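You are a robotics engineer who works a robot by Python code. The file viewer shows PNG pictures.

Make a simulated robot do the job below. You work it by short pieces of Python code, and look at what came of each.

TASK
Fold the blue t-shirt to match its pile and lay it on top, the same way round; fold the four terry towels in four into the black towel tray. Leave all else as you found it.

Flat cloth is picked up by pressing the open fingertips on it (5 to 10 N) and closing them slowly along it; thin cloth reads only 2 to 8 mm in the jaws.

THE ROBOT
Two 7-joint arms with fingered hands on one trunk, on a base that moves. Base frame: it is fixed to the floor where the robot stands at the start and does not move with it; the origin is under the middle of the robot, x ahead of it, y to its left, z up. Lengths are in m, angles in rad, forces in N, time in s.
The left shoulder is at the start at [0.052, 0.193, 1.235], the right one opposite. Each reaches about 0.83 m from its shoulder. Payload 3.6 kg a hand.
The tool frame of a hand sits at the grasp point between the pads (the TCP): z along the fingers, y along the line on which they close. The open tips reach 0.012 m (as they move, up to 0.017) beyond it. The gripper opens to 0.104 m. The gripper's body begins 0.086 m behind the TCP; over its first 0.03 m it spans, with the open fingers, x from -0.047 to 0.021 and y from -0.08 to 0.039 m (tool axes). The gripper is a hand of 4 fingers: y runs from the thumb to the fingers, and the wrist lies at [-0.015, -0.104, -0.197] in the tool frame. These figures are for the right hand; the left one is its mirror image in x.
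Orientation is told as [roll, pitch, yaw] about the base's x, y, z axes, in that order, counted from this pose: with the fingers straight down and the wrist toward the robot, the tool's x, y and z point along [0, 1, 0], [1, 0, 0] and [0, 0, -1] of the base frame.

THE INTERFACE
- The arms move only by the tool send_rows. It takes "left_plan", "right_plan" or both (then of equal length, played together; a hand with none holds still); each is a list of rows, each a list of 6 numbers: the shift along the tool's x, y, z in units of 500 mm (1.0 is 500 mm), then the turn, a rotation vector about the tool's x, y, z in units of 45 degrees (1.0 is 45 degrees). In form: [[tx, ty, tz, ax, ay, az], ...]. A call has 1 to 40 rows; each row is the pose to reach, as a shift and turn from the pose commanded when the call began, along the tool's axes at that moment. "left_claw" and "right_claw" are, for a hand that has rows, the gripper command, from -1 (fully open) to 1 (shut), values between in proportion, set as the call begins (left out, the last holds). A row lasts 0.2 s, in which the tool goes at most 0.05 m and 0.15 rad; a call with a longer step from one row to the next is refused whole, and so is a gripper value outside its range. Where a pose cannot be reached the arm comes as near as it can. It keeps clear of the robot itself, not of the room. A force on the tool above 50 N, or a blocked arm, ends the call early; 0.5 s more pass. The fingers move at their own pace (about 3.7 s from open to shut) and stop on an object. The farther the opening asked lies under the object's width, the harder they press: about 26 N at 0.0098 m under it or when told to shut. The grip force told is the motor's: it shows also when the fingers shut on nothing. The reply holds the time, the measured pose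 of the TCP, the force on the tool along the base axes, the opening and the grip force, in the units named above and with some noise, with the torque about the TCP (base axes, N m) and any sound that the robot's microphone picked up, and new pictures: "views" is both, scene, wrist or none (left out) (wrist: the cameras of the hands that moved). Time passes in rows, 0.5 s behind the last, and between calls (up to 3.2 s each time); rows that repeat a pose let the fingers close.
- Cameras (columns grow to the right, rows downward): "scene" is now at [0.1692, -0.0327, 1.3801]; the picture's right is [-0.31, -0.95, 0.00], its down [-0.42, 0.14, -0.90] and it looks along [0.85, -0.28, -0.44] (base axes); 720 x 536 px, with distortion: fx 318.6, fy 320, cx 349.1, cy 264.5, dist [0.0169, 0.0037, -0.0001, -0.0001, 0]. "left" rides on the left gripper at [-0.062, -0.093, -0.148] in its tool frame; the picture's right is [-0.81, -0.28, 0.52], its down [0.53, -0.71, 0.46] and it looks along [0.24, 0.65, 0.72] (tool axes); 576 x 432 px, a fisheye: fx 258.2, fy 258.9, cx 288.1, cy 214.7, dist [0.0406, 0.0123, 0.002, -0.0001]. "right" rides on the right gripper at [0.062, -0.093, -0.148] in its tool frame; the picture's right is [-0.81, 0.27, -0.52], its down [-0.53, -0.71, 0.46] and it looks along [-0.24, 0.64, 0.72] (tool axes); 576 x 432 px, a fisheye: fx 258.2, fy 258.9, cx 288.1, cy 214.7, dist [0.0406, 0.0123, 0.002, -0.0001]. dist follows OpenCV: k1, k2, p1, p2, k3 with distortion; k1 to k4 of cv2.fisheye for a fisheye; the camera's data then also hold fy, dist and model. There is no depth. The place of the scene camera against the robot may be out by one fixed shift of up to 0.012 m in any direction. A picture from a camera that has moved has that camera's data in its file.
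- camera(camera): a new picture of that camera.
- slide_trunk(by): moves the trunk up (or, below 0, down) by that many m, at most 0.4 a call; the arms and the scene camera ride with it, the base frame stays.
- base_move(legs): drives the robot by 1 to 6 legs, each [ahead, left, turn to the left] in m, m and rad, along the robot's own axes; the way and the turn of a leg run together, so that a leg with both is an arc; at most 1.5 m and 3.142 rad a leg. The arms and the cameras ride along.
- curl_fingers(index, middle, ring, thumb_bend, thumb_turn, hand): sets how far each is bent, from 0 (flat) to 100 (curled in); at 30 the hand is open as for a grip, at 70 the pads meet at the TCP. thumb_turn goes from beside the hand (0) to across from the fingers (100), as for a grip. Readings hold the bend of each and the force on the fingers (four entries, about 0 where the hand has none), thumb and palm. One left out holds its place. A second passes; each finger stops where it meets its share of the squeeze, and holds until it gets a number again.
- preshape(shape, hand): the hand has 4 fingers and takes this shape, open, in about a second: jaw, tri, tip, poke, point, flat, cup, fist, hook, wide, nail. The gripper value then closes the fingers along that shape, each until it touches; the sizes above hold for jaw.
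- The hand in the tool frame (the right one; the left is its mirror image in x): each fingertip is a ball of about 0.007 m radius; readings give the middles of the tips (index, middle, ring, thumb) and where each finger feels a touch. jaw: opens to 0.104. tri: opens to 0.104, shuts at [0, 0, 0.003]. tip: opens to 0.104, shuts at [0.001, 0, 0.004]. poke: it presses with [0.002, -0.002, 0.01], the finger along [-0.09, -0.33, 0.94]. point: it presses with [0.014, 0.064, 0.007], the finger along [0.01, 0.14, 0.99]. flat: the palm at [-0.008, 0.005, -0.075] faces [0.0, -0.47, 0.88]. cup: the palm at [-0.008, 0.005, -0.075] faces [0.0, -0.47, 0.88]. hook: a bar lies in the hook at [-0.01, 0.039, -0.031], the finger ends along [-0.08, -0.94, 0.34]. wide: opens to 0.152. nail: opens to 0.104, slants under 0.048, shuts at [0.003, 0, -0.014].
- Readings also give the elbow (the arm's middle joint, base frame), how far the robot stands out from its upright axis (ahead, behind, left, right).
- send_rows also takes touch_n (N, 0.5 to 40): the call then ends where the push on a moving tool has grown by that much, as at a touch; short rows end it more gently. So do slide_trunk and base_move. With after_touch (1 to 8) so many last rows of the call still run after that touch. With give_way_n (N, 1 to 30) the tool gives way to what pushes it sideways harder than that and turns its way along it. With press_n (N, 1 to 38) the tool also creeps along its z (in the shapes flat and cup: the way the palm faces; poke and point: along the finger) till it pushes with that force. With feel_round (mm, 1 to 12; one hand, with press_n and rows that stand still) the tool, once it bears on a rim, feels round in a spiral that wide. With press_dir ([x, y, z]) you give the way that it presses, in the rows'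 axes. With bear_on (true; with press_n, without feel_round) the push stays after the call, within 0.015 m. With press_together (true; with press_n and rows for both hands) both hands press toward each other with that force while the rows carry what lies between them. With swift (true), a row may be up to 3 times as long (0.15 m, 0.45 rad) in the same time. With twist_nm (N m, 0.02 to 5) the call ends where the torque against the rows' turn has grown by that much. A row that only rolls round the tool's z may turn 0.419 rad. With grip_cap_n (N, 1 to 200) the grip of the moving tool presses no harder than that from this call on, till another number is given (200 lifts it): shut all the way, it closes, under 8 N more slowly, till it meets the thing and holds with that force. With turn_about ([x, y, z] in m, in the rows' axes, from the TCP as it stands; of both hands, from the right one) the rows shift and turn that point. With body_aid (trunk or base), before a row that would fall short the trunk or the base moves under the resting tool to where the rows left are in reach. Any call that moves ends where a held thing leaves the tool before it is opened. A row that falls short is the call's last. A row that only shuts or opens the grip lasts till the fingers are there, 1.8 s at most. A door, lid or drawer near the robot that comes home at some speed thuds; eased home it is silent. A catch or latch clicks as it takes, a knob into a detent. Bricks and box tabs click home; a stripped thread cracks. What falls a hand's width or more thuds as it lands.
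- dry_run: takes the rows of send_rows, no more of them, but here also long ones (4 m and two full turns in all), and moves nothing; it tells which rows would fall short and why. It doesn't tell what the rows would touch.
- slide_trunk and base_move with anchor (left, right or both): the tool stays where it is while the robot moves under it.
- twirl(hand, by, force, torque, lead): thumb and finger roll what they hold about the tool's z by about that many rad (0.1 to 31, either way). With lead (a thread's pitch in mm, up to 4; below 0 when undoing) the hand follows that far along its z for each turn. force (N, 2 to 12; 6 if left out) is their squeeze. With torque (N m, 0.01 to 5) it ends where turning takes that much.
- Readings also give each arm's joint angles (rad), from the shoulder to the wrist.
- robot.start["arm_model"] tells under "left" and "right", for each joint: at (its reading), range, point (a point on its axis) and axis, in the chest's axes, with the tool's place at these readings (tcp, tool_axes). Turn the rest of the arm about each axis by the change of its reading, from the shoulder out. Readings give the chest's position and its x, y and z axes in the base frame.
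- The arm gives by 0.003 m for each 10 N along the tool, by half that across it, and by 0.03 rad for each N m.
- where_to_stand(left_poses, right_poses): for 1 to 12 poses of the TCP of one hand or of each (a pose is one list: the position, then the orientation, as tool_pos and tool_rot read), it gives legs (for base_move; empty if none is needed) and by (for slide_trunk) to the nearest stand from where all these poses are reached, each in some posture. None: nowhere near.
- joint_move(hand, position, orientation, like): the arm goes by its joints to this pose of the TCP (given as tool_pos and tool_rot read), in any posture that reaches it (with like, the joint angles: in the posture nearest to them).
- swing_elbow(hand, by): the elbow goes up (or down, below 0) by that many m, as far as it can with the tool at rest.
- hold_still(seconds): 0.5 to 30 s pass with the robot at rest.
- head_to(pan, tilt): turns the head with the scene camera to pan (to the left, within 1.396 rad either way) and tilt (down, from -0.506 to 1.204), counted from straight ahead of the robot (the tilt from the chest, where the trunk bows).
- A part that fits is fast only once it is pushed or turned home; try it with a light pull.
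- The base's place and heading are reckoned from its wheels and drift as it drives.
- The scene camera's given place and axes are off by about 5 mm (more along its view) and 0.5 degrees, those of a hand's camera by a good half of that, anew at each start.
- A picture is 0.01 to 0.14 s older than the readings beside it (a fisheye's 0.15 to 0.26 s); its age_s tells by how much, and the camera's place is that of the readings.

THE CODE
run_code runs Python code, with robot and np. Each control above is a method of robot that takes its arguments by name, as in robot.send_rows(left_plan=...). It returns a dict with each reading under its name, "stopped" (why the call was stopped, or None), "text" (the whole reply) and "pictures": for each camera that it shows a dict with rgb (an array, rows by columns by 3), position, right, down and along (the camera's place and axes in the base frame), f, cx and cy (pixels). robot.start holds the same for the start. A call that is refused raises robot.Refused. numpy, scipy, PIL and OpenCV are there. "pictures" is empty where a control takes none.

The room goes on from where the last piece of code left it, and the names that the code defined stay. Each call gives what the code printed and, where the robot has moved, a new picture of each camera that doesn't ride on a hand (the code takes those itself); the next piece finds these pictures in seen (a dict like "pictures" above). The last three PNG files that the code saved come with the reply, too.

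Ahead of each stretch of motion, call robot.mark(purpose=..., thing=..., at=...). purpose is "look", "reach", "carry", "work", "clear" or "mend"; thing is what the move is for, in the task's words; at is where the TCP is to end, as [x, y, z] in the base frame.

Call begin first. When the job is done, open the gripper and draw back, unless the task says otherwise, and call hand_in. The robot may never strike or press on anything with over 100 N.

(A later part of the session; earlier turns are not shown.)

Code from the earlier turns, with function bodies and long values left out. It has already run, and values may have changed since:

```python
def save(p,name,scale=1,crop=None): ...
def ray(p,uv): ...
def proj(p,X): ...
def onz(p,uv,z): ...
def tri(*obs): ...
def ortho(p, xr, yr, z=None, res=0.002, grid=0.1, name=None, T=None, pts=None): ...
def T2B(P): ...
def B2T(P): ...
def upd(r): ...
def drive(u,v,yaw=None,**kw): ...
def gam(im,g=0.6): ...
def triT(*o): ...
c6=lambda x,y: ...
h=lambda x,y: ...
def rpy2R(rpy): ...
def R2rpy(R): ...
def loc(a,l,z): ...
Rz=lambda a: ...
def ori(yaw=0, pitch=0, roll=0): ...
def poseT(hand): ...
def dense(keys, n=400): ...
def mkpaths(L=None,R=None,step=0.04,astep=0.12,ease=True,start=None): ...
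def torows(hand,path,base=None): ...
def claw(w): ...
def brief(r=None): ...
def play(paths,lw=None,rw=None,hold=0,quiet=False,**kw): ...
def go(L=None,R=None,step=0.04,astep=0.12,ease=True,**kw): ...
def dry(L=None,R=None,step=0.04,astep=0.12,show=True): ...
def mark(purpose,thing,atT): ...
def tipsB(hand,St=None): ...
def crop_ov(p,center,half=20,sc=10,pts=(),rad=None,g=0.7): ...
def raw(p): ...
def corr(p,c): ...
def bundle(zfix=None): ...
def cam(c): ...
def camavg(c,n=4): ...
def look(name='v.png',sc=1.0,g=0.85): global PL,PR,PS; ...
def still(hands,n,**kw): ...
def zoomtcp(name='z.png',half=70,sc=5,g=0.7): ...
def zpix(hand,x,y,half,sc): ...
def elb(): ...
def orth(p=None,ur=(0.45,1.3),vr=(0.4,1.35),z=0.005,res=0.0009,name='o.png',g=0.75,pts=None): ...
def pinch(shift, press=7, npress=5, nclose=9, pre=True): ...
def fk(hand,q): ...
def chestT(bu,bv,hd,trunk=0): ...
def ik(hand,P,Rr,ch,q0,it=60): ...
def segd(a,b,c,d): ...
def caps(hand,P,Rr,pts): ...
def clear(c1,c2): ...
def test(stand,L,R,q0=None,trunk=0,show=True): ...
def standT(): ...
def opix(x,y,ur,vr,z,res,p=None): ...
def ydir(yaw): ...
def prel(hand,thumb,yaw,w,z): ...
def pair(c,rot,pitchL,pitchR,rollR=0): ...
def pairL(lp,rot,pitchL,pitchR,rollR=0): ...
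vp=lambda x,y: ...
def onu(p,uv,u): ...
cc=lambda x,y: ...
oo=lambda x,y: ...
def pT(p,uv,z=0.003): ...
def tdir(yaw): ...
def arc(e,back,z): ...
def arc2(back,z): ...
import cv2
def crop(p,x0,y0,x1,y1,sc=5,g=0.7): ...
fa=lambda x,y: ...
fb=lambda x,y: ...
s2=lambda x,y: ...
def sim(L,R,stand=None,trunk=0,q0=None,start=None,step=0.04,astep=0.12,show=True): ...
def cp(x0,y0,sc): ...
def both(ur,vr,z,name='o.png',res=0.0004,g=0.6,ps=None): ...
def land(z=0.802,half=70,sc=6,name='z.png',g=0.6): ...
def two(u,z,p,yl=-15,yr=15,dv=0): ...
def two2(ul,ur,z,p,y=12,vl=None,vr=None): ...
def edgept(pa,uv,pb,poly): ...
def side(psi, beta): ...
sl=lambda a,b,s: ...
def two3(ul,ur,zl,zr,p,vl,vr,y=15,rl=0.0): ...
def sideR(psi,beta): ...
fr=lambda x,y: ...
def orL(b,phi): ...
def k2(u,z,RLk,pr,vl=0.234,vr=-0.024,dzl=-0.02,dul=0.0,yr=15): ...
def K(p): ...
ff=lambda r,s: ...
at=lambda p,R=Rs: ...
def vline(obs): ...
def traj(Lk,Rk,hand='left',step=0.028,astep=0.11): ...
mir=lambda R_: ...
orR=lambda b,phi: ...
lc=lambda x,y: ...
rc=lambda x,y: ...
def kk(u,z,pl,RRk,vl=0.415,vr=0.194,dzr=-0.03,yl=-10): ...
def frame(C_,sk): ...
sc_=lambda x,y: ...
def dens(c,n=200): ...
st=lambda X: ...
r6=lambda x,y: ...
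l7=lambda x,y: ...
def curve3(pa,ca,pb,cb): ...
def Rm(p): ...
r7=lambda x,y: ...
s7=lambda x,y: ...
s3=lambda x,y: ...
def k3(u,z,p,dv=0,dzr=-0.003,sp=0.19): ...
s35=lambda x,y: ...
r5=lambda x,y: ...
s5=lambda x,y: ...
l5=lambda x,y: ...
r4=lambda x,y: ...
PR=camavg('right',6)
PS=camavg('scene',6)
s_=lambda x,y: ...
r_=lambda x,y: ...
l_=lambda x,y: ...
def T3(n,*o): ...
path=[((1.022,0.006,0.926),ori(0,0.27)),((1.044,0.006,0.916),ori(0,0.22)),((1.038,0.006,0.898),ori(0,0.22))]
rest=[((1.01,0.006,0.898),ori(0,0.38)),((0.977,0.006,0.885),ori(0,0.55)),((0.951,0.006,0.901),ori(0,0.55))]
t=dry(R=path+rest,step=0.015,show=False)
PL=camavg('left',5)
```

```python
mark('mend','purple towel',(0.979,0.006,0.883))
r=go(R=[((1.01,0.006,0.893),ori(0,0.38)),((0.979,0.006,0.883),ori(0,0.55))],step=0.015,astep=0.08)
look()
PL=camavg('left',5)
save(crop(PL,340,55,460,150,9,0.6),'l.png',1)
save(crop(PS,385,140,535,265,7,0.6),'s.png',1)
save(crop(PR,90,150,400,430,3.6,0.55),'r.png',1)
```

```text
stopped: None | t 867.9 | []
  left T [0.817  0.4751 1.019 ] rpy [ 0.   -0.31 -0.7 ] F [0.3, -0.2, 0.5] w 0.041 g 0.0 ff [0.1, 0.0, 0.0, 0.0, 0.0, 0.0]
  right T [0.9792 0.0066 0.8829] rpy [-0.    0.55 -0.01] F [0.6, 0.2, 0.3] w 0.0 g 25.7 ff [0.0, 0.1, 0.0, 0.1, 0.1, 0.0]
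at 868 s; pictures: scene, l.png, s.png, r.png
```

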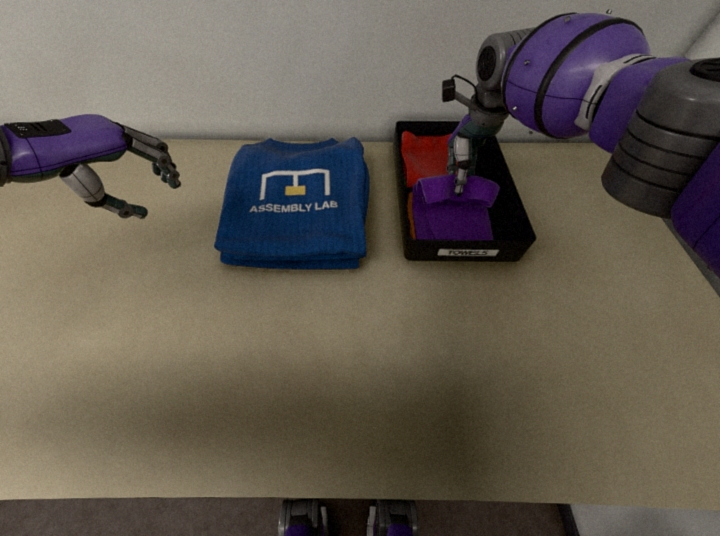

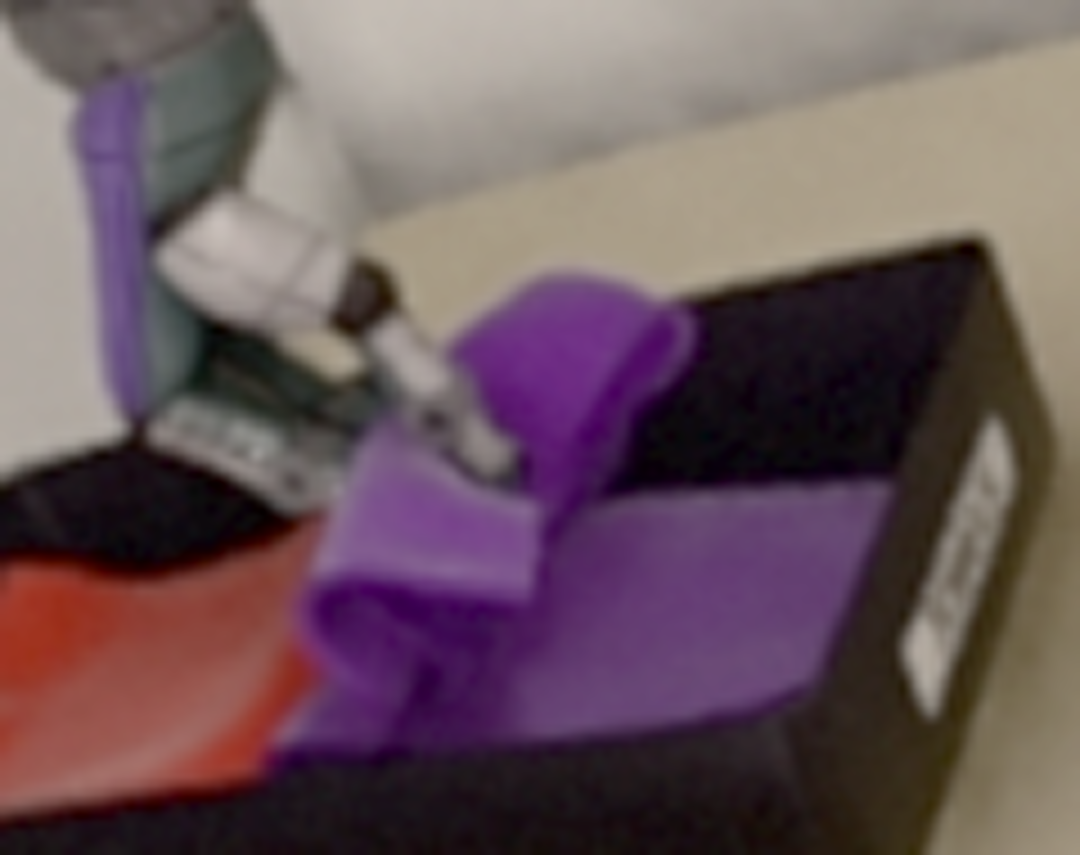

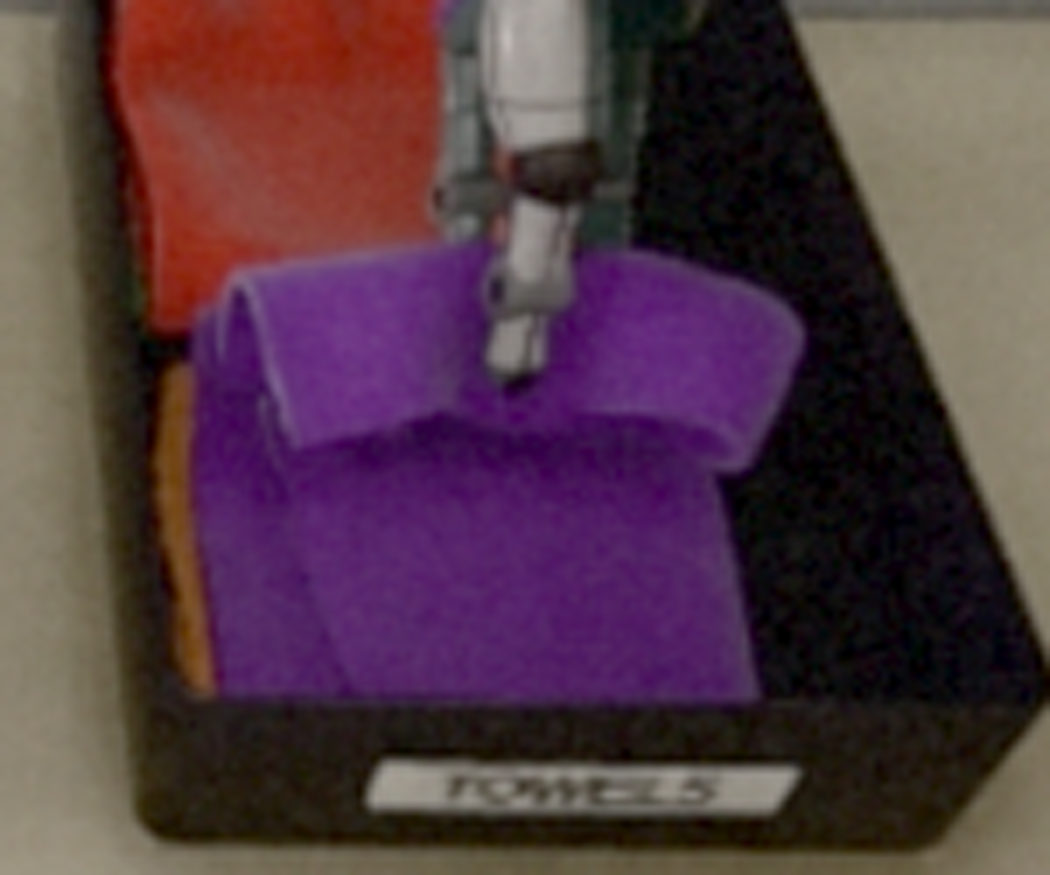

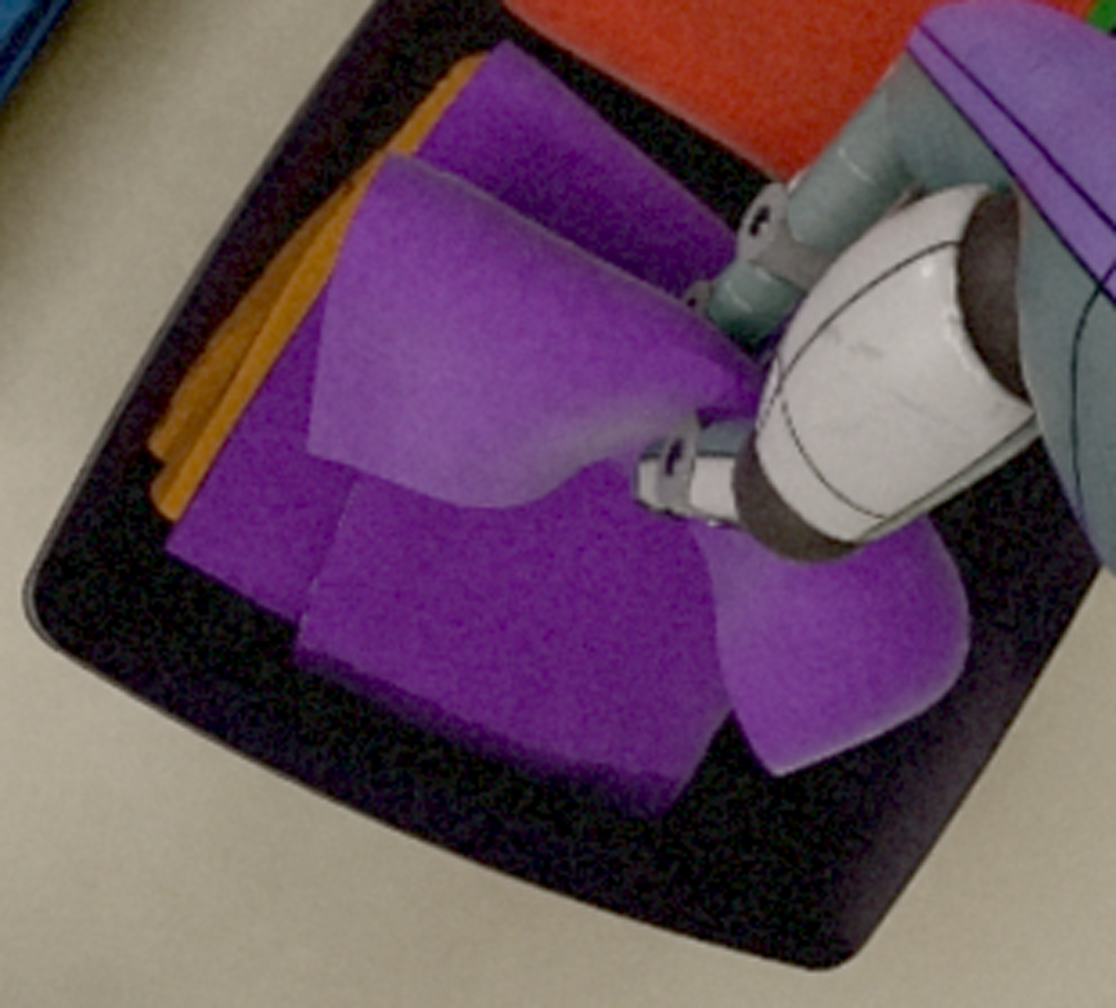

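```python
r_=lambda x,y:(90+(x+.5)/3.6-.5,150+(y+.5)/3.6-.5)
T3('L4 left',(PS,s_(297,448)),(PR,r_(307,452)),(PL,l_(533,598)))
T3('L4 right',(PS,s_(742,468)),(PR,r_(775,775)),(PL,l_(695,325)))
T3('ridge left',(PS,s_(240,280)),(PR,r_(388,155)),(PL,l_(320,585)))
T3('fold left',(PS,s_(197,325)),(PR,r_(503,42)),(PL,l_(272,752)))
for n,p,z in [('L1 corner',(167,548),0.03),('L2 corner',(295,655),0.035),('L2 right edge top',(688,780),0.035),('right corner',(660,815),0.02),('fold mid',(725,232),0.052)]:
    print(n,np.round(pT(PR,r_(*p),z),3))
# left edge profile in the plane v=0.087
def onv(p,uv,v):
    o=B2T(p['position']); q=B2T(p['position']+ray(p,uv)[0]); dd=q-o; return o+dd*(v-o[1])/dd[1]
for q in [(272,752),(330,750),(385,740),(395,715),(365,690),(320,660),(305,620),(325,585),(400,585)]:
    print(q,np.round(onv(PL,l_(*q),0.087),3))
```

```text
L4 left [0.934 0.071 0.885] 1.5
L4 right [ 0.919 -0.042  0.893] 2.1
ridge left [0.983 0.083 0.902] 6.1
fold left [1.021 0.081 0.855] 3.2
L1 corner [0.878 0.089 0.829]
L2 corner [0.872 0.049 0.834]
L2 right edge top [ 0.886 -0.061  0.834]
right corner [ 0.866 -0.068  0.819]
fold mid [1.016 0.015 0.851]
(272, 752) [1.014 0.087 0.863]
(330, 750) [0.997 0.087 0.861]
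(385, 740) [0.981 0.087 0.861]
(395, 715) [0.975 0.087 0.868]
(365, 690) [0.979 0.087 0.876]
(320, 660) [0.987 0.087 0.887]
(305, 620) [0.985 0.087 0.898]
(325, 585) [0.975 0.087 0.906]
(400, 585) [0.957 0.087 0.902]
at 868 s; pictures: none, as the robot has not moved
```

```python
mark('clear','purple towel',(0.934,0.006,0.899))
r=go(R=[((0.934,0.006,0.899),ori(0,0.55))],step=0.0045,ease=False,rw=0.06)
look()
PL=camavg('left',5)
save(crop(PL,340,55,460,150,9,0.6),'l.png',1)
save(crop(PS,385,140,535,265,7,0.6),'s.png',1)
save(crop(PR,90,110,400,430,3.2,0.55),'r.png',1)
```

```text
stopped: None | t 870.8 | []
  left T [0.8168 0.4751 1.019 ] rpy [ 0.   -0.31 -0.7 ] F [0.6, -0.3, 0.5] w 0.041 g 0.0 ff [0.0, 0.0, 0.0, 0.1, 0.0, 0.0]
  right T [0.9338 0.0053 0.8989] rpy [-0.    0.55  0.  ] F [0.2, 0.3, -0.1] w 0.0608 g 0.0 ff [0.0, 0.0, 0.0, 0.0, 0.0, 0.0]
at 871 s; pictures: scene, l.png, s.png, r.png
```

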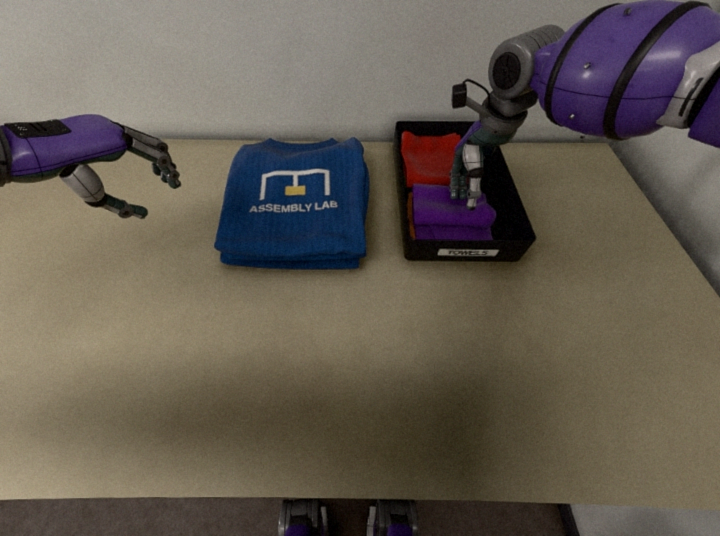

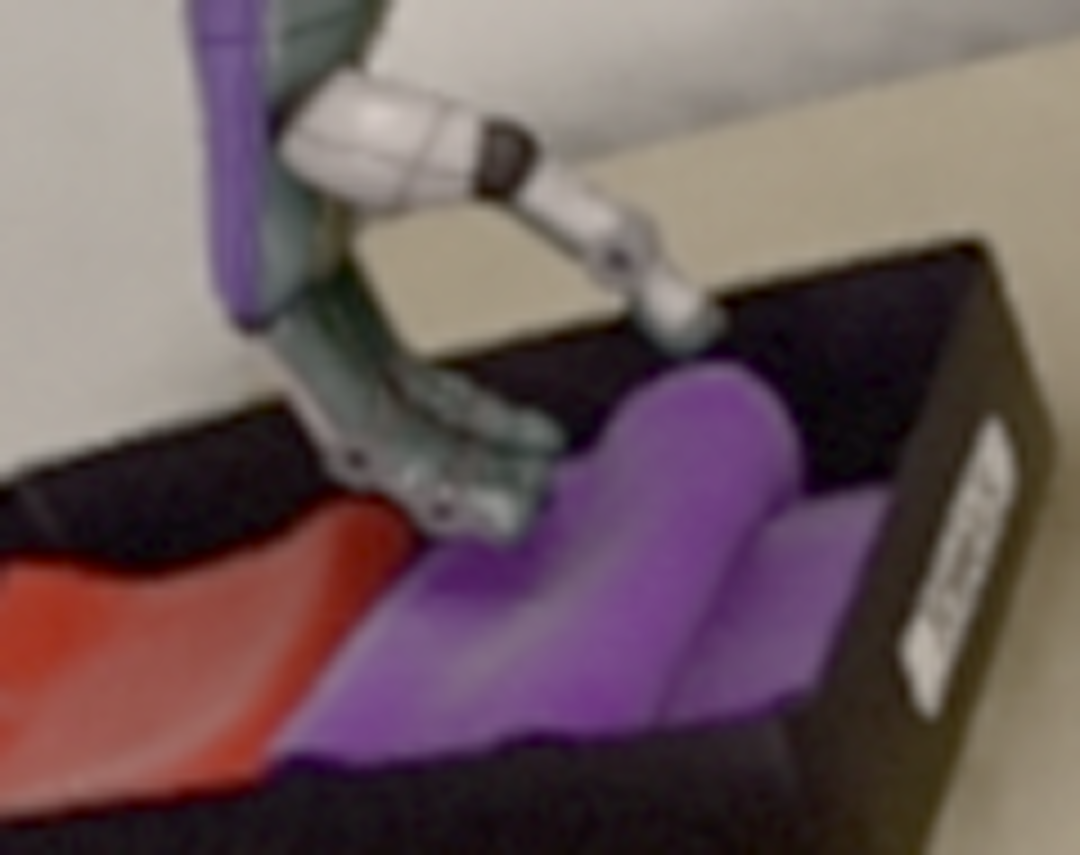

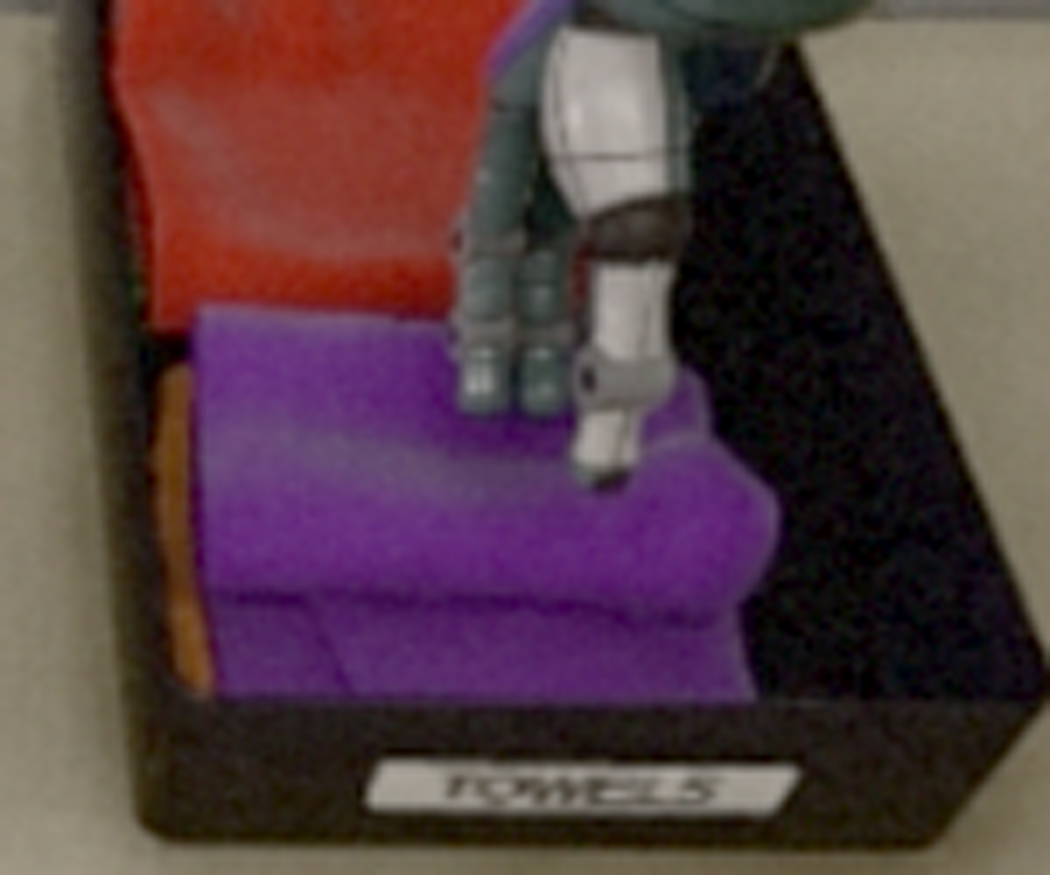

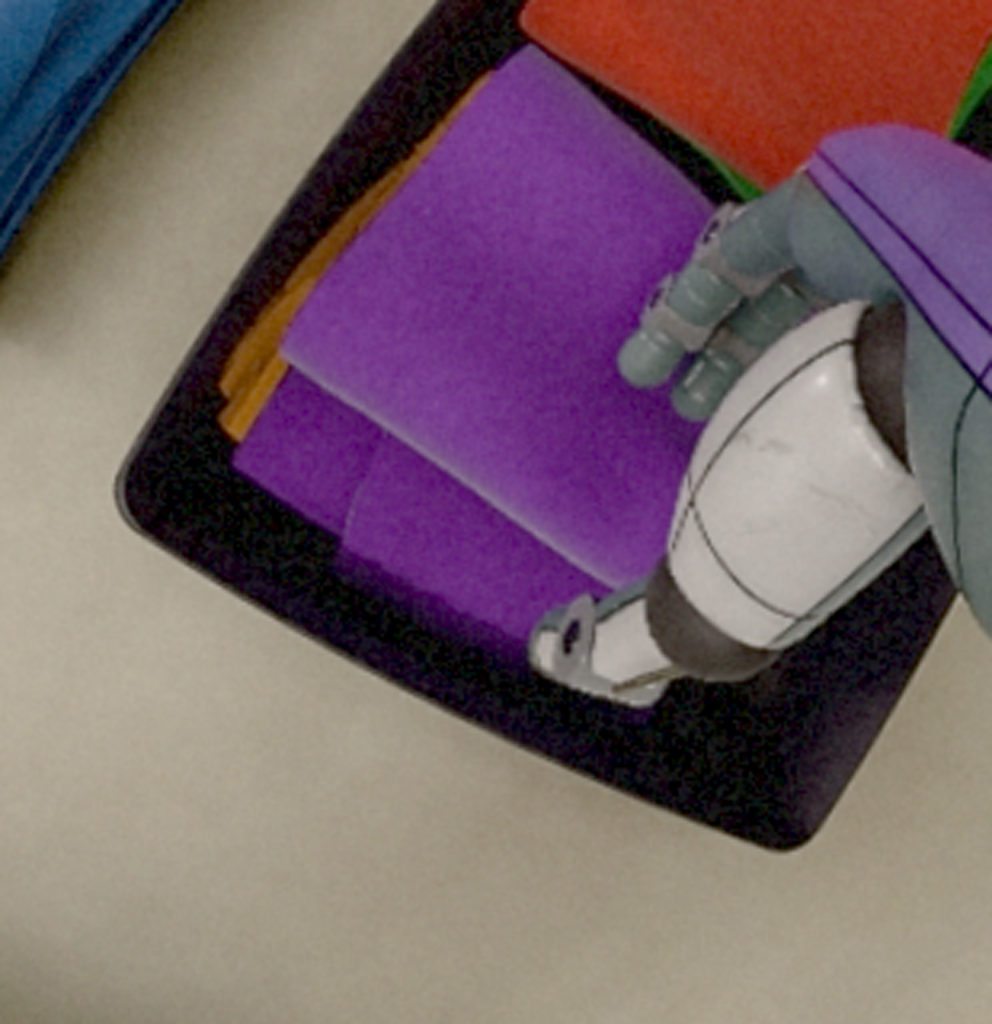

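```python
r_=lambda x,y:(90+(x+.5)/3.2-.5,110+(y+.5)/3.2-.5)
print('right edge profile (v=-0.066)')
for q in [(560,465),(590,455),(620,405),(665,375),(715,363),(765,385),(795,440),(802,480),(785,508)]:
    print(q,np.round(onv(PL,l_(*q),-0.066),3))
print('left edge profile (v=0.087)')
for q in [(272,752),(330,755),(400,765),(470,752),(540,733),(600,738)]:
    print(q,np.round(onv(PL,l_(*q),0.087),3))
print('contact line, scene / left')
for q in [(215,597),(310,598),(450,602),(590,607),(650,625),(705,628)]: print(q,np.round(pT(PS,s_(*q),0.036),3))
for q in [(655,715),(690,640),(730,570),(770,520)]: print(q,np.round(pT(PL,l_(*q),0.036),3))
print('front silhouette right cam')
for q in [(283,355),(385,425),(500,505),(620,588)]: print(q,np.round(pT(PR,r_(*q),0.052),3))
T3('fold left',(PS,s_(198,310)),(PR,r_(528,45)),(PL,l_(272,752)))
T3('bulge right',(PS,s_(778,515)),(PL,l_(765,385)))
print(np.round(B2T(tipsB('right')),3))
PL=camavg('left',12); PS=camavg('scene',12)
save(crop(PL,385,85,445,145,16,0.5),'l.png',1)
save(crop(PS,400,180,510,250,10,0.5),'s.png',1)
```

```text
right edge profile (v=-0.066)
(560, 465) [ 0.989 -0.066  0.849]
(590, 455) [ 0.979 -0.066  0.85 ]
(620, 405) [ 0.963 -0.066  0.863]
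(665, 375) [ 0.947 -0.066  0.869]
(715, 363) [ 0.931 -0.066  0.87 ]
(765, 385) [ 0.92  -0.066  0.861]
(795, 440) [ 0.918 -0.066  0.843]
(802, 480) [ 0.92  -0.066  0.83 ]
(785, 508) [ 0.928 -0.066  0.823]
left edge profile (v=0.087)
(272, 752) [1.014 0.087 0.863]
(330, 755) [0.998 0.087 0.859]
(400, 765) [0.98  0.087 0.854]
(470, 752) [0.96  0.087 0.855]
(540, 733) [0.939 0.087 0.858]
(600, 738) [0.925 0.087 0.854]
contact line, scene / left
(215, 597) [0.925 0.085 0.835]
(310, 598) [0.924 0.058 0.835]
(450, 602) [0.923 0.018 0.835]
(590, 607) [ 0.921 -0.021  0.835]
(650, 625) [ 0.914 -0.036  0.835]
(705, 628) [ 0.913 -0.052  0.835]
(655, 715) [0.929 0.05  0.835]
(690, 640) [0.929 0.018 0.835]
(730, 570) [ 0.927 -0.014  0.835]
(770, 520) [ 0.921 -0.038  0.835]
front silhouette right cam
(283, 355) [0.916 0.091 0.851]
(385, 425) [0.915 0.058 0.851]
(500, 505) [0.912 0.02  0.851]
(620, 588) [ 0.909 -0.023  0.851]
fold left [1.019 0.082 0.859] 2.2
bulge right [ 0.921 -0.062  0.866] 2.3
[[ 0.964  0.012  0.876]
 [ 0.963 -0.005  0.876]
 [ 0.967 -0.023  0.879]
 [ 0.9    0.005  0.917]]
at 871 s; pictures: l.png, s.png
```

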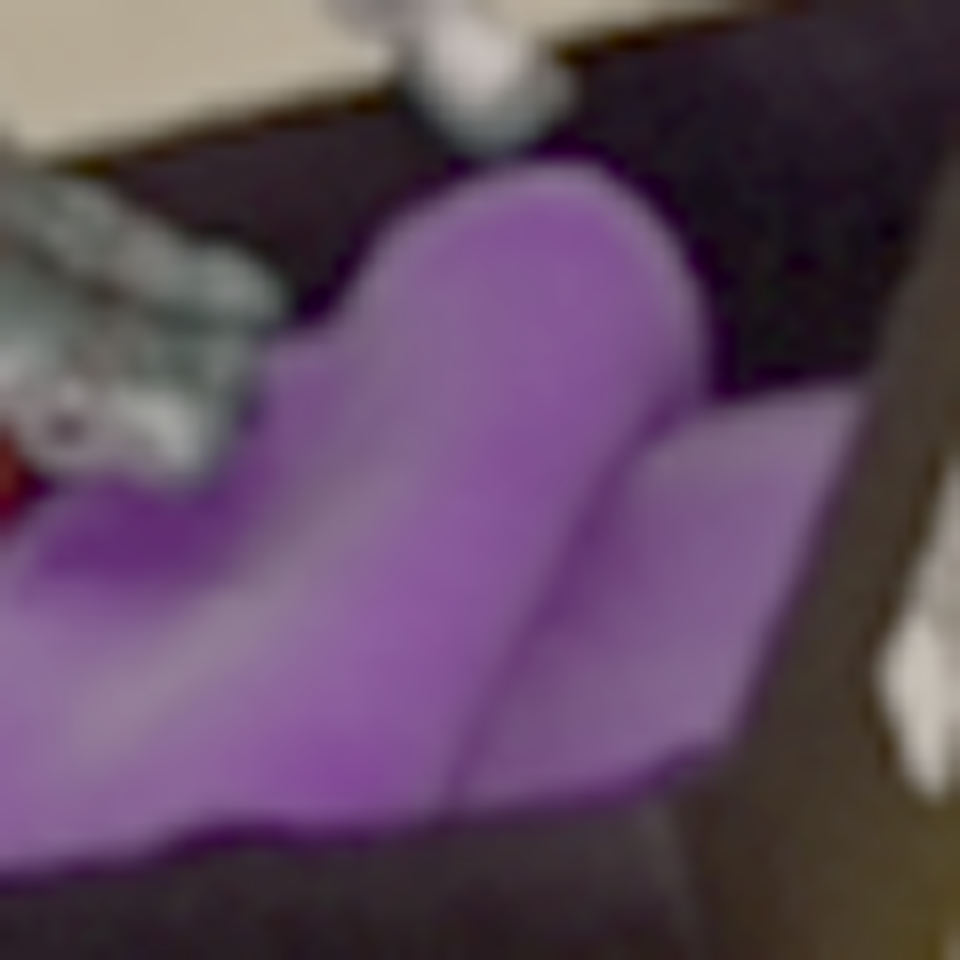

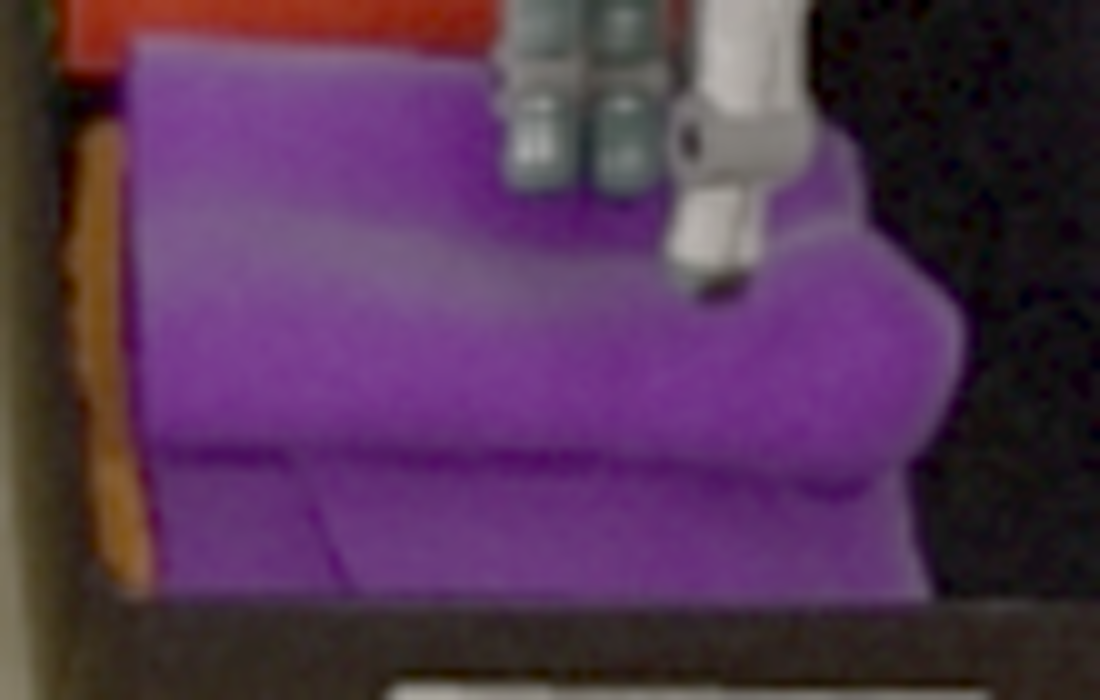

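```python
path=[((0.927,0.004,0.893),ori(0,0.22)),((0.925,0.004,0.876),ori(0,0.03)),((0.925,0.004,0.855),ori(0,0.0))]
t=dry(R=path,step=0.012,show=False); print('every row' in t)
mark('mend','purple towel',(0.925,0.004,0.855))
r=go(R=path,step=0.012,astep=0.1,rw=0.038)
look()
PL=camavg('left',5)
save(crop(PL,340,55,460,150,9,0.6),'l.png',1)
save(crop(PS,385,140,535,265,7,0.6),'s.png',1)
save(crop(PR,90,110,400,430,3.2,0.55),'r.png',1)
print(np.round(B2T(tipsB('right')),3))
```

```text
True
stopped: None | t 872.9 | []
  left T [0.8167 0.4751 1.0191] rpy [ 0.   -0.31 -0.7 ] F [0.1, -0.2, 0.7] w 0.041 g 0.1 ff [0.0, 0.0, 0.0, 0.0, 0.0, 0.0]
  right T [0.9244 0.0047 0.8562] rpy [ 0.  0. -0.] F [0.2, 0.4, 1.0] w 0.0364 g 0.1 ff [0.1, 0.0, 0.0, 0.0, 0.0, 0.0]
[[ 0.95   0.011  0.852]
 [ 0.95  -0.006  0.855]
 [ 0.952 -0.024  0.856]
 [ 0.899  0.004  0.853]]
at 873 s; pictures: scene, l.png, s.png, r.png
```

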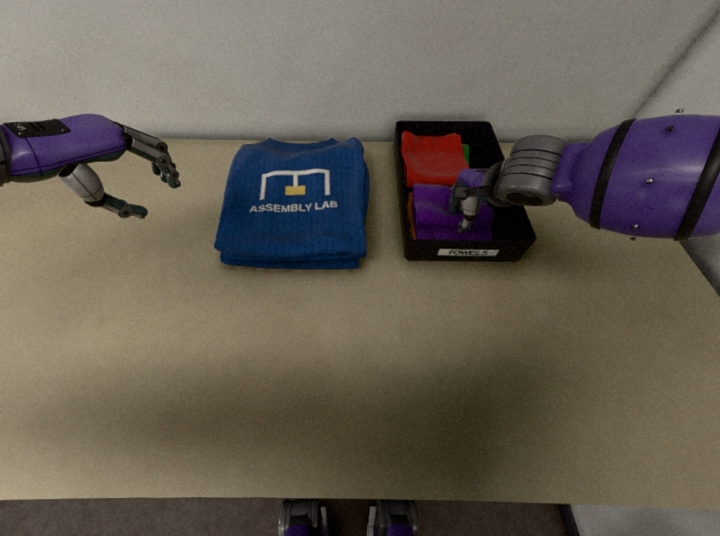

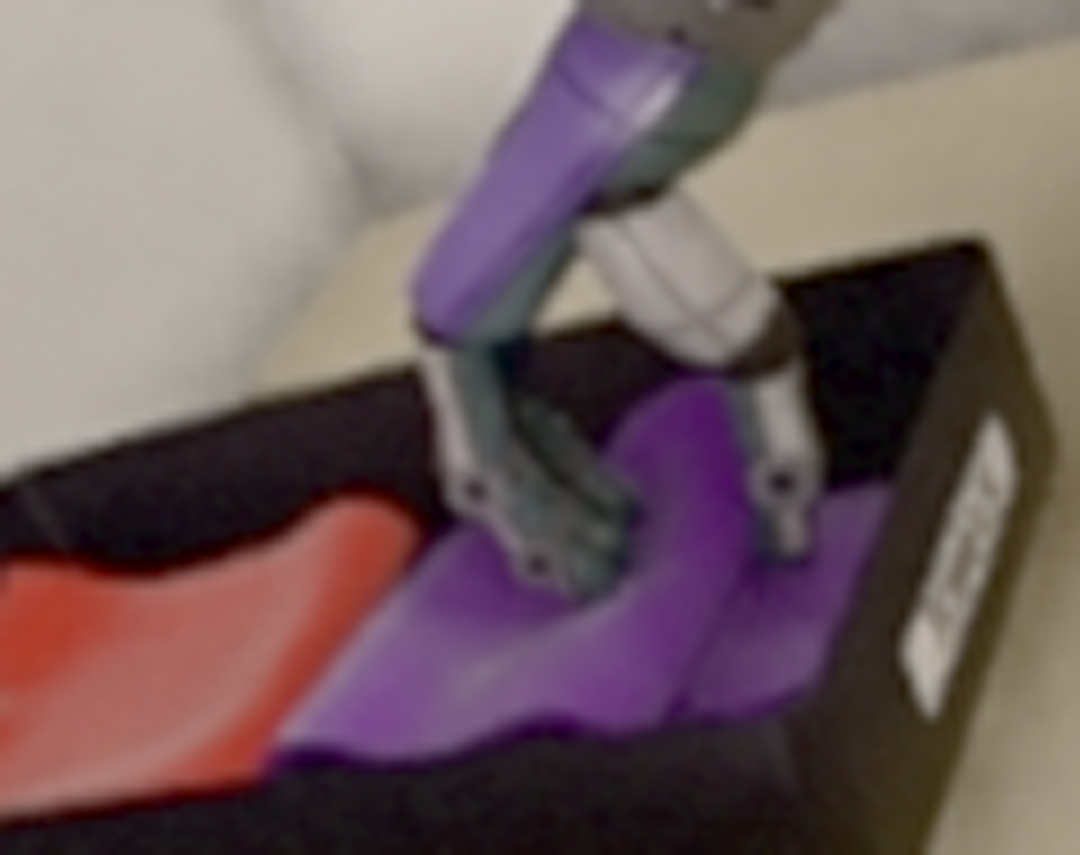

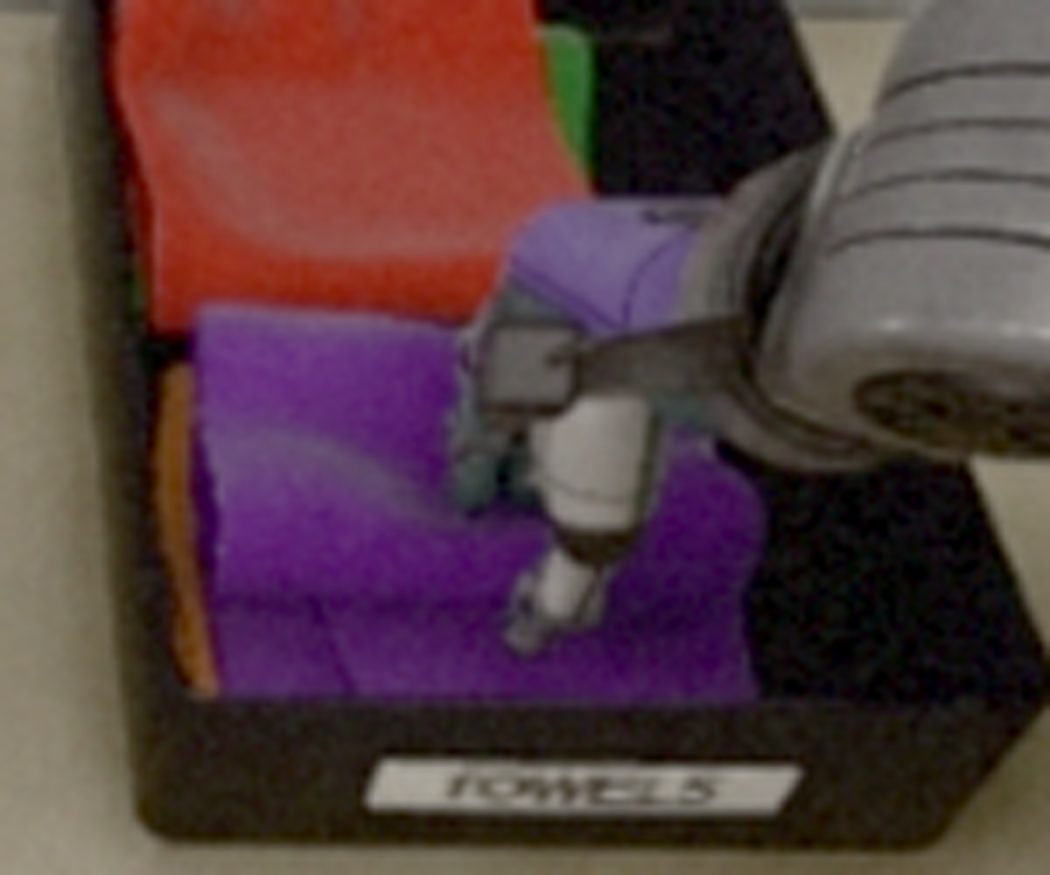

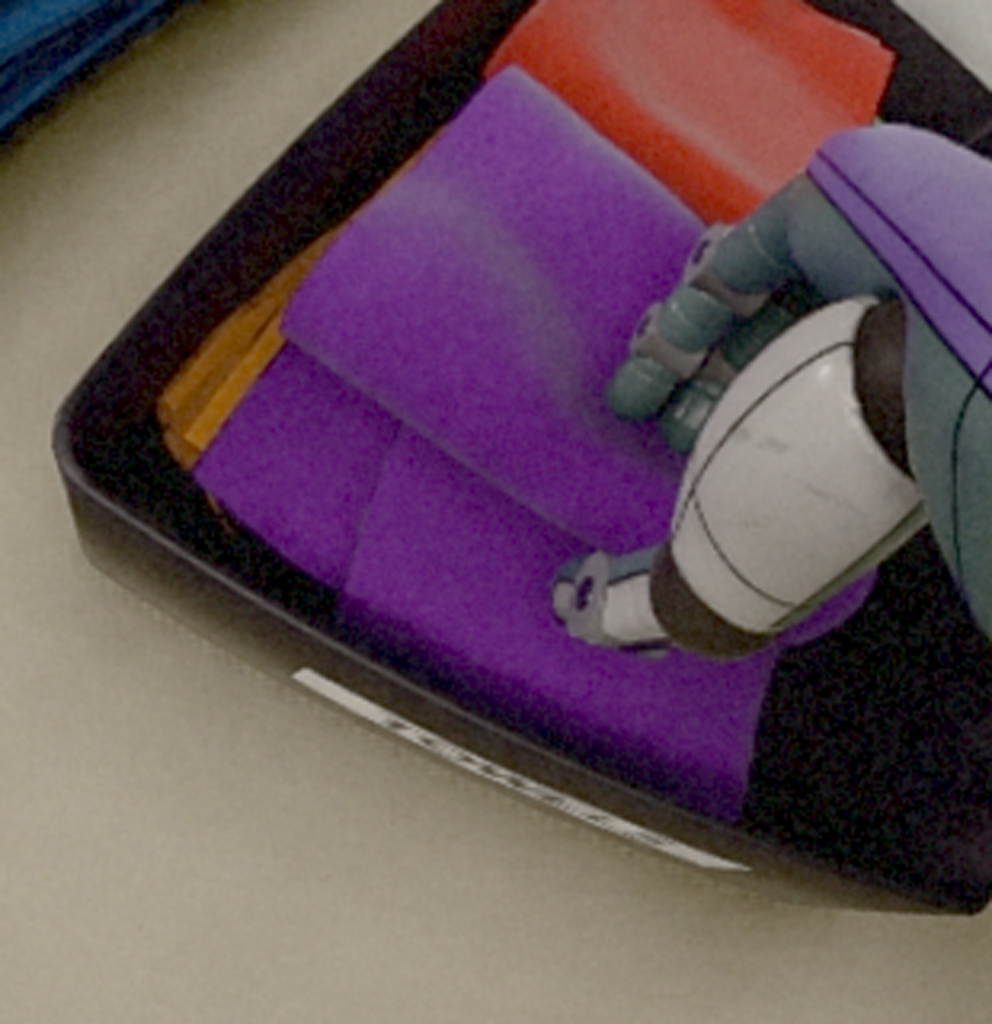

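```python
PR=camavg('right',12); PL=camavg('left',12); PS=camavg('scene',12)
def enh(im):
    f=im.astype(float); y=f[...,0]*0.5+f[...,2]*0.5
    y=cv2.GaussianBlur(y,(0,0),2); lo,hi=np.percentile(y,[8,97]); return np.repeat(np.clip((y-lo)/(hi-lo)*255,0,255).astype(np.uint8)[...,None],3,2)
a=crop(PR,150,150,310,310,6,0.6)
save(np.hstack([a,enh(a)]),'r.png',0.9)
b=crop(PL,365,90,440,150,14,0.5); save(b,'l.png',1)
save(crop(PS,400,180,510,250,10,0.5),'s.png',1)
```

```text
at 873 s; pictures: r.png, l.png, s.png
```

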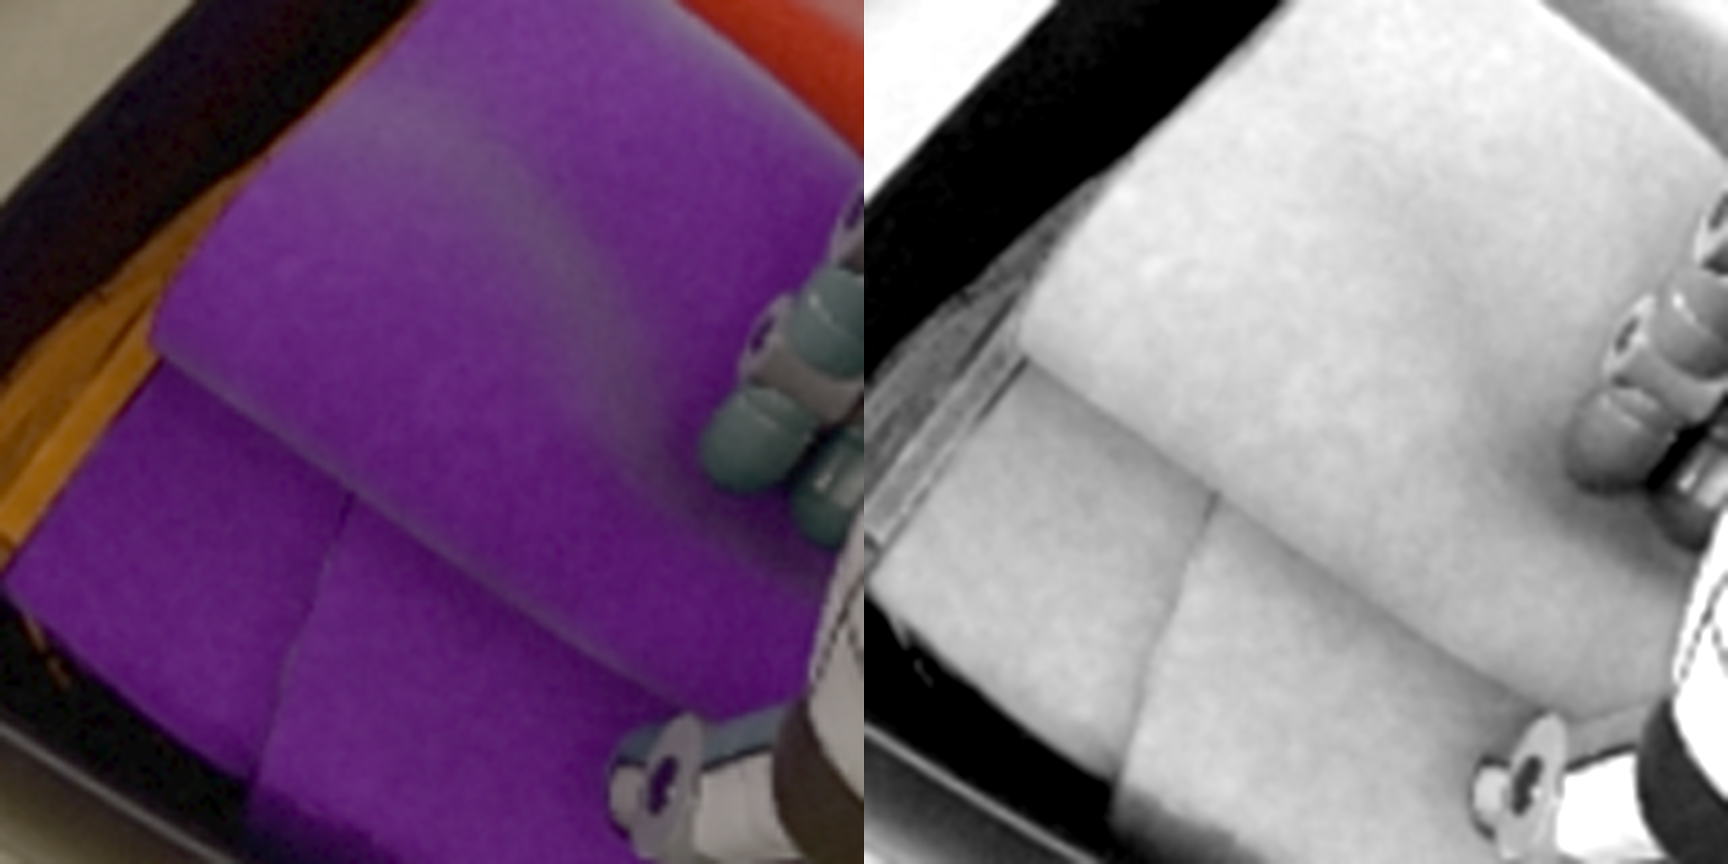

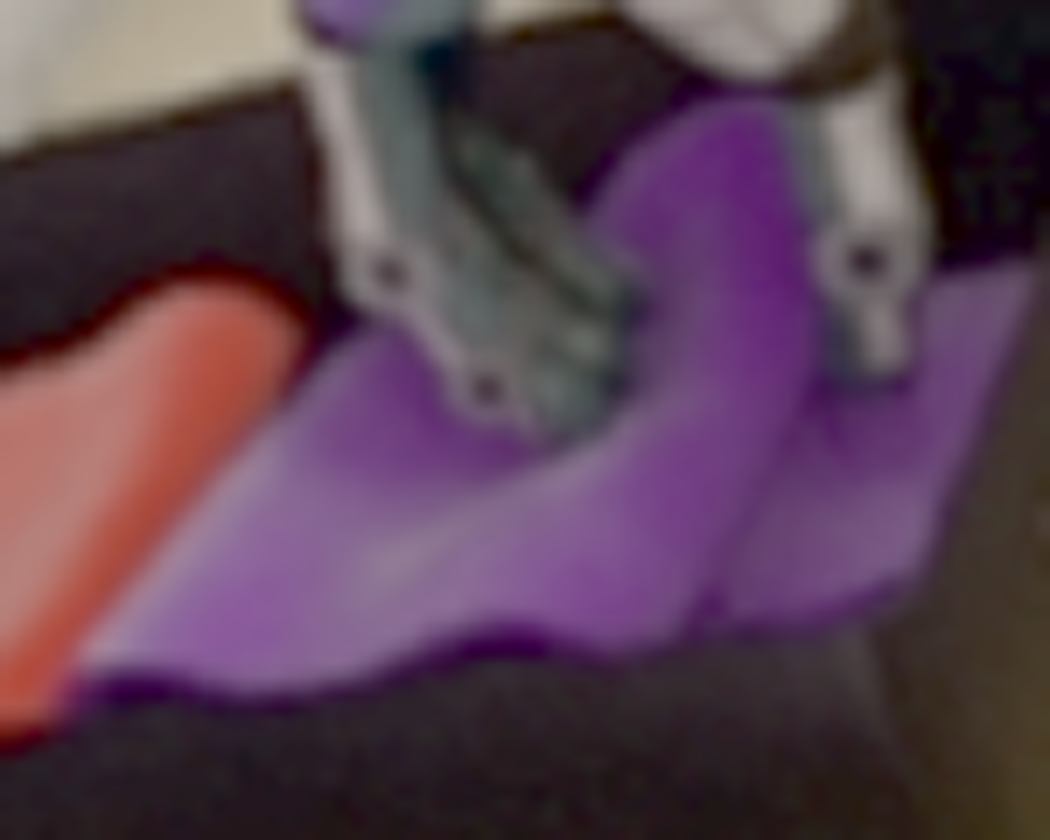

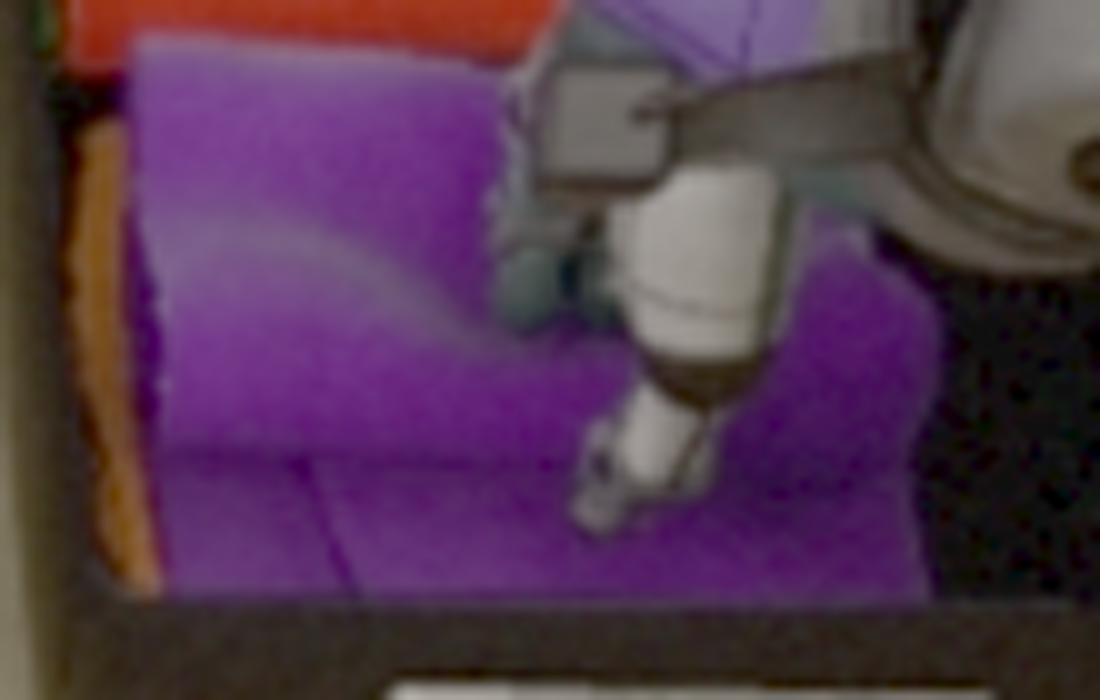

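```python
mark('mend','purple towel',(0.952,0.004,0.856))
r=go(R=[((0.952,0.004,0.856),ori(0,0.0))],step=0.0041,ease=False,rw=0.0,hold=2)
P1=(camavg('left',3),camavg('right',3))
mark('mend','purple towel',(0.945,0.004,0.895))
r=go(R=[((0.952,0.004,0.875),ori(0,0.08)),((0.945,0.004,0.895),ori(0,0.25))],step=0.012,astep=0.08)
look()
PL=camavg('left',5)
save(np.hstack([crop(P1[0],350,55,460,150,7,0.6),crop(PL,350,55,460,150,7,0.6)]),'l.png',1)
save(crop(PS,385,140,535,265,7,0.6),'s.png',1)
save(np.hstack([crop(P1[1],110,130,400,410,2.8,0.55),crop(PR,110,130,400,410,2.8,0.55)]),'r.png',1)
```

```text
stopped: None | t 875.2 | []
  left T [0.8168 0.4752 1.019 ] rpy [ 0.   -0.31 -0.7 ] F [0.4, -0.2, 0.6] w 0.041 g 0.1 ff [0.0, 0.0, 0.1, 0.1, 0.1, 0.1]
  right T [0.952  0.0044 0.8557] rpy [ 0.  0. -0.] F [-0.5, 0.6, 1.7] w 0.0 g 26.1 ff [0.0, 0.0, 0.0, 0.0, 0.0, 0.1]
stopped: None | t 876.7 | []
  left T [0.817  0.4751 1.0189] rpy [ 0.   -0.31 -0.7 ] F [0.5, -0.2, 0.6] w 0.041 g 0.1 ff [0.0, 0.1, 0.1, 0.1, 0.0, 0.0]
  right T [0.945  0.0038 0.8938] rpy [-0.    0.25 -0.  ] F [0.7, 0.5, -0.5] w 0.0 g 26.5 ff [0.0, 0.1, 0.0, 0.0, 0.0, 0.1]
at 877 s; pictures: scene, l.png, s.png, r.png
```

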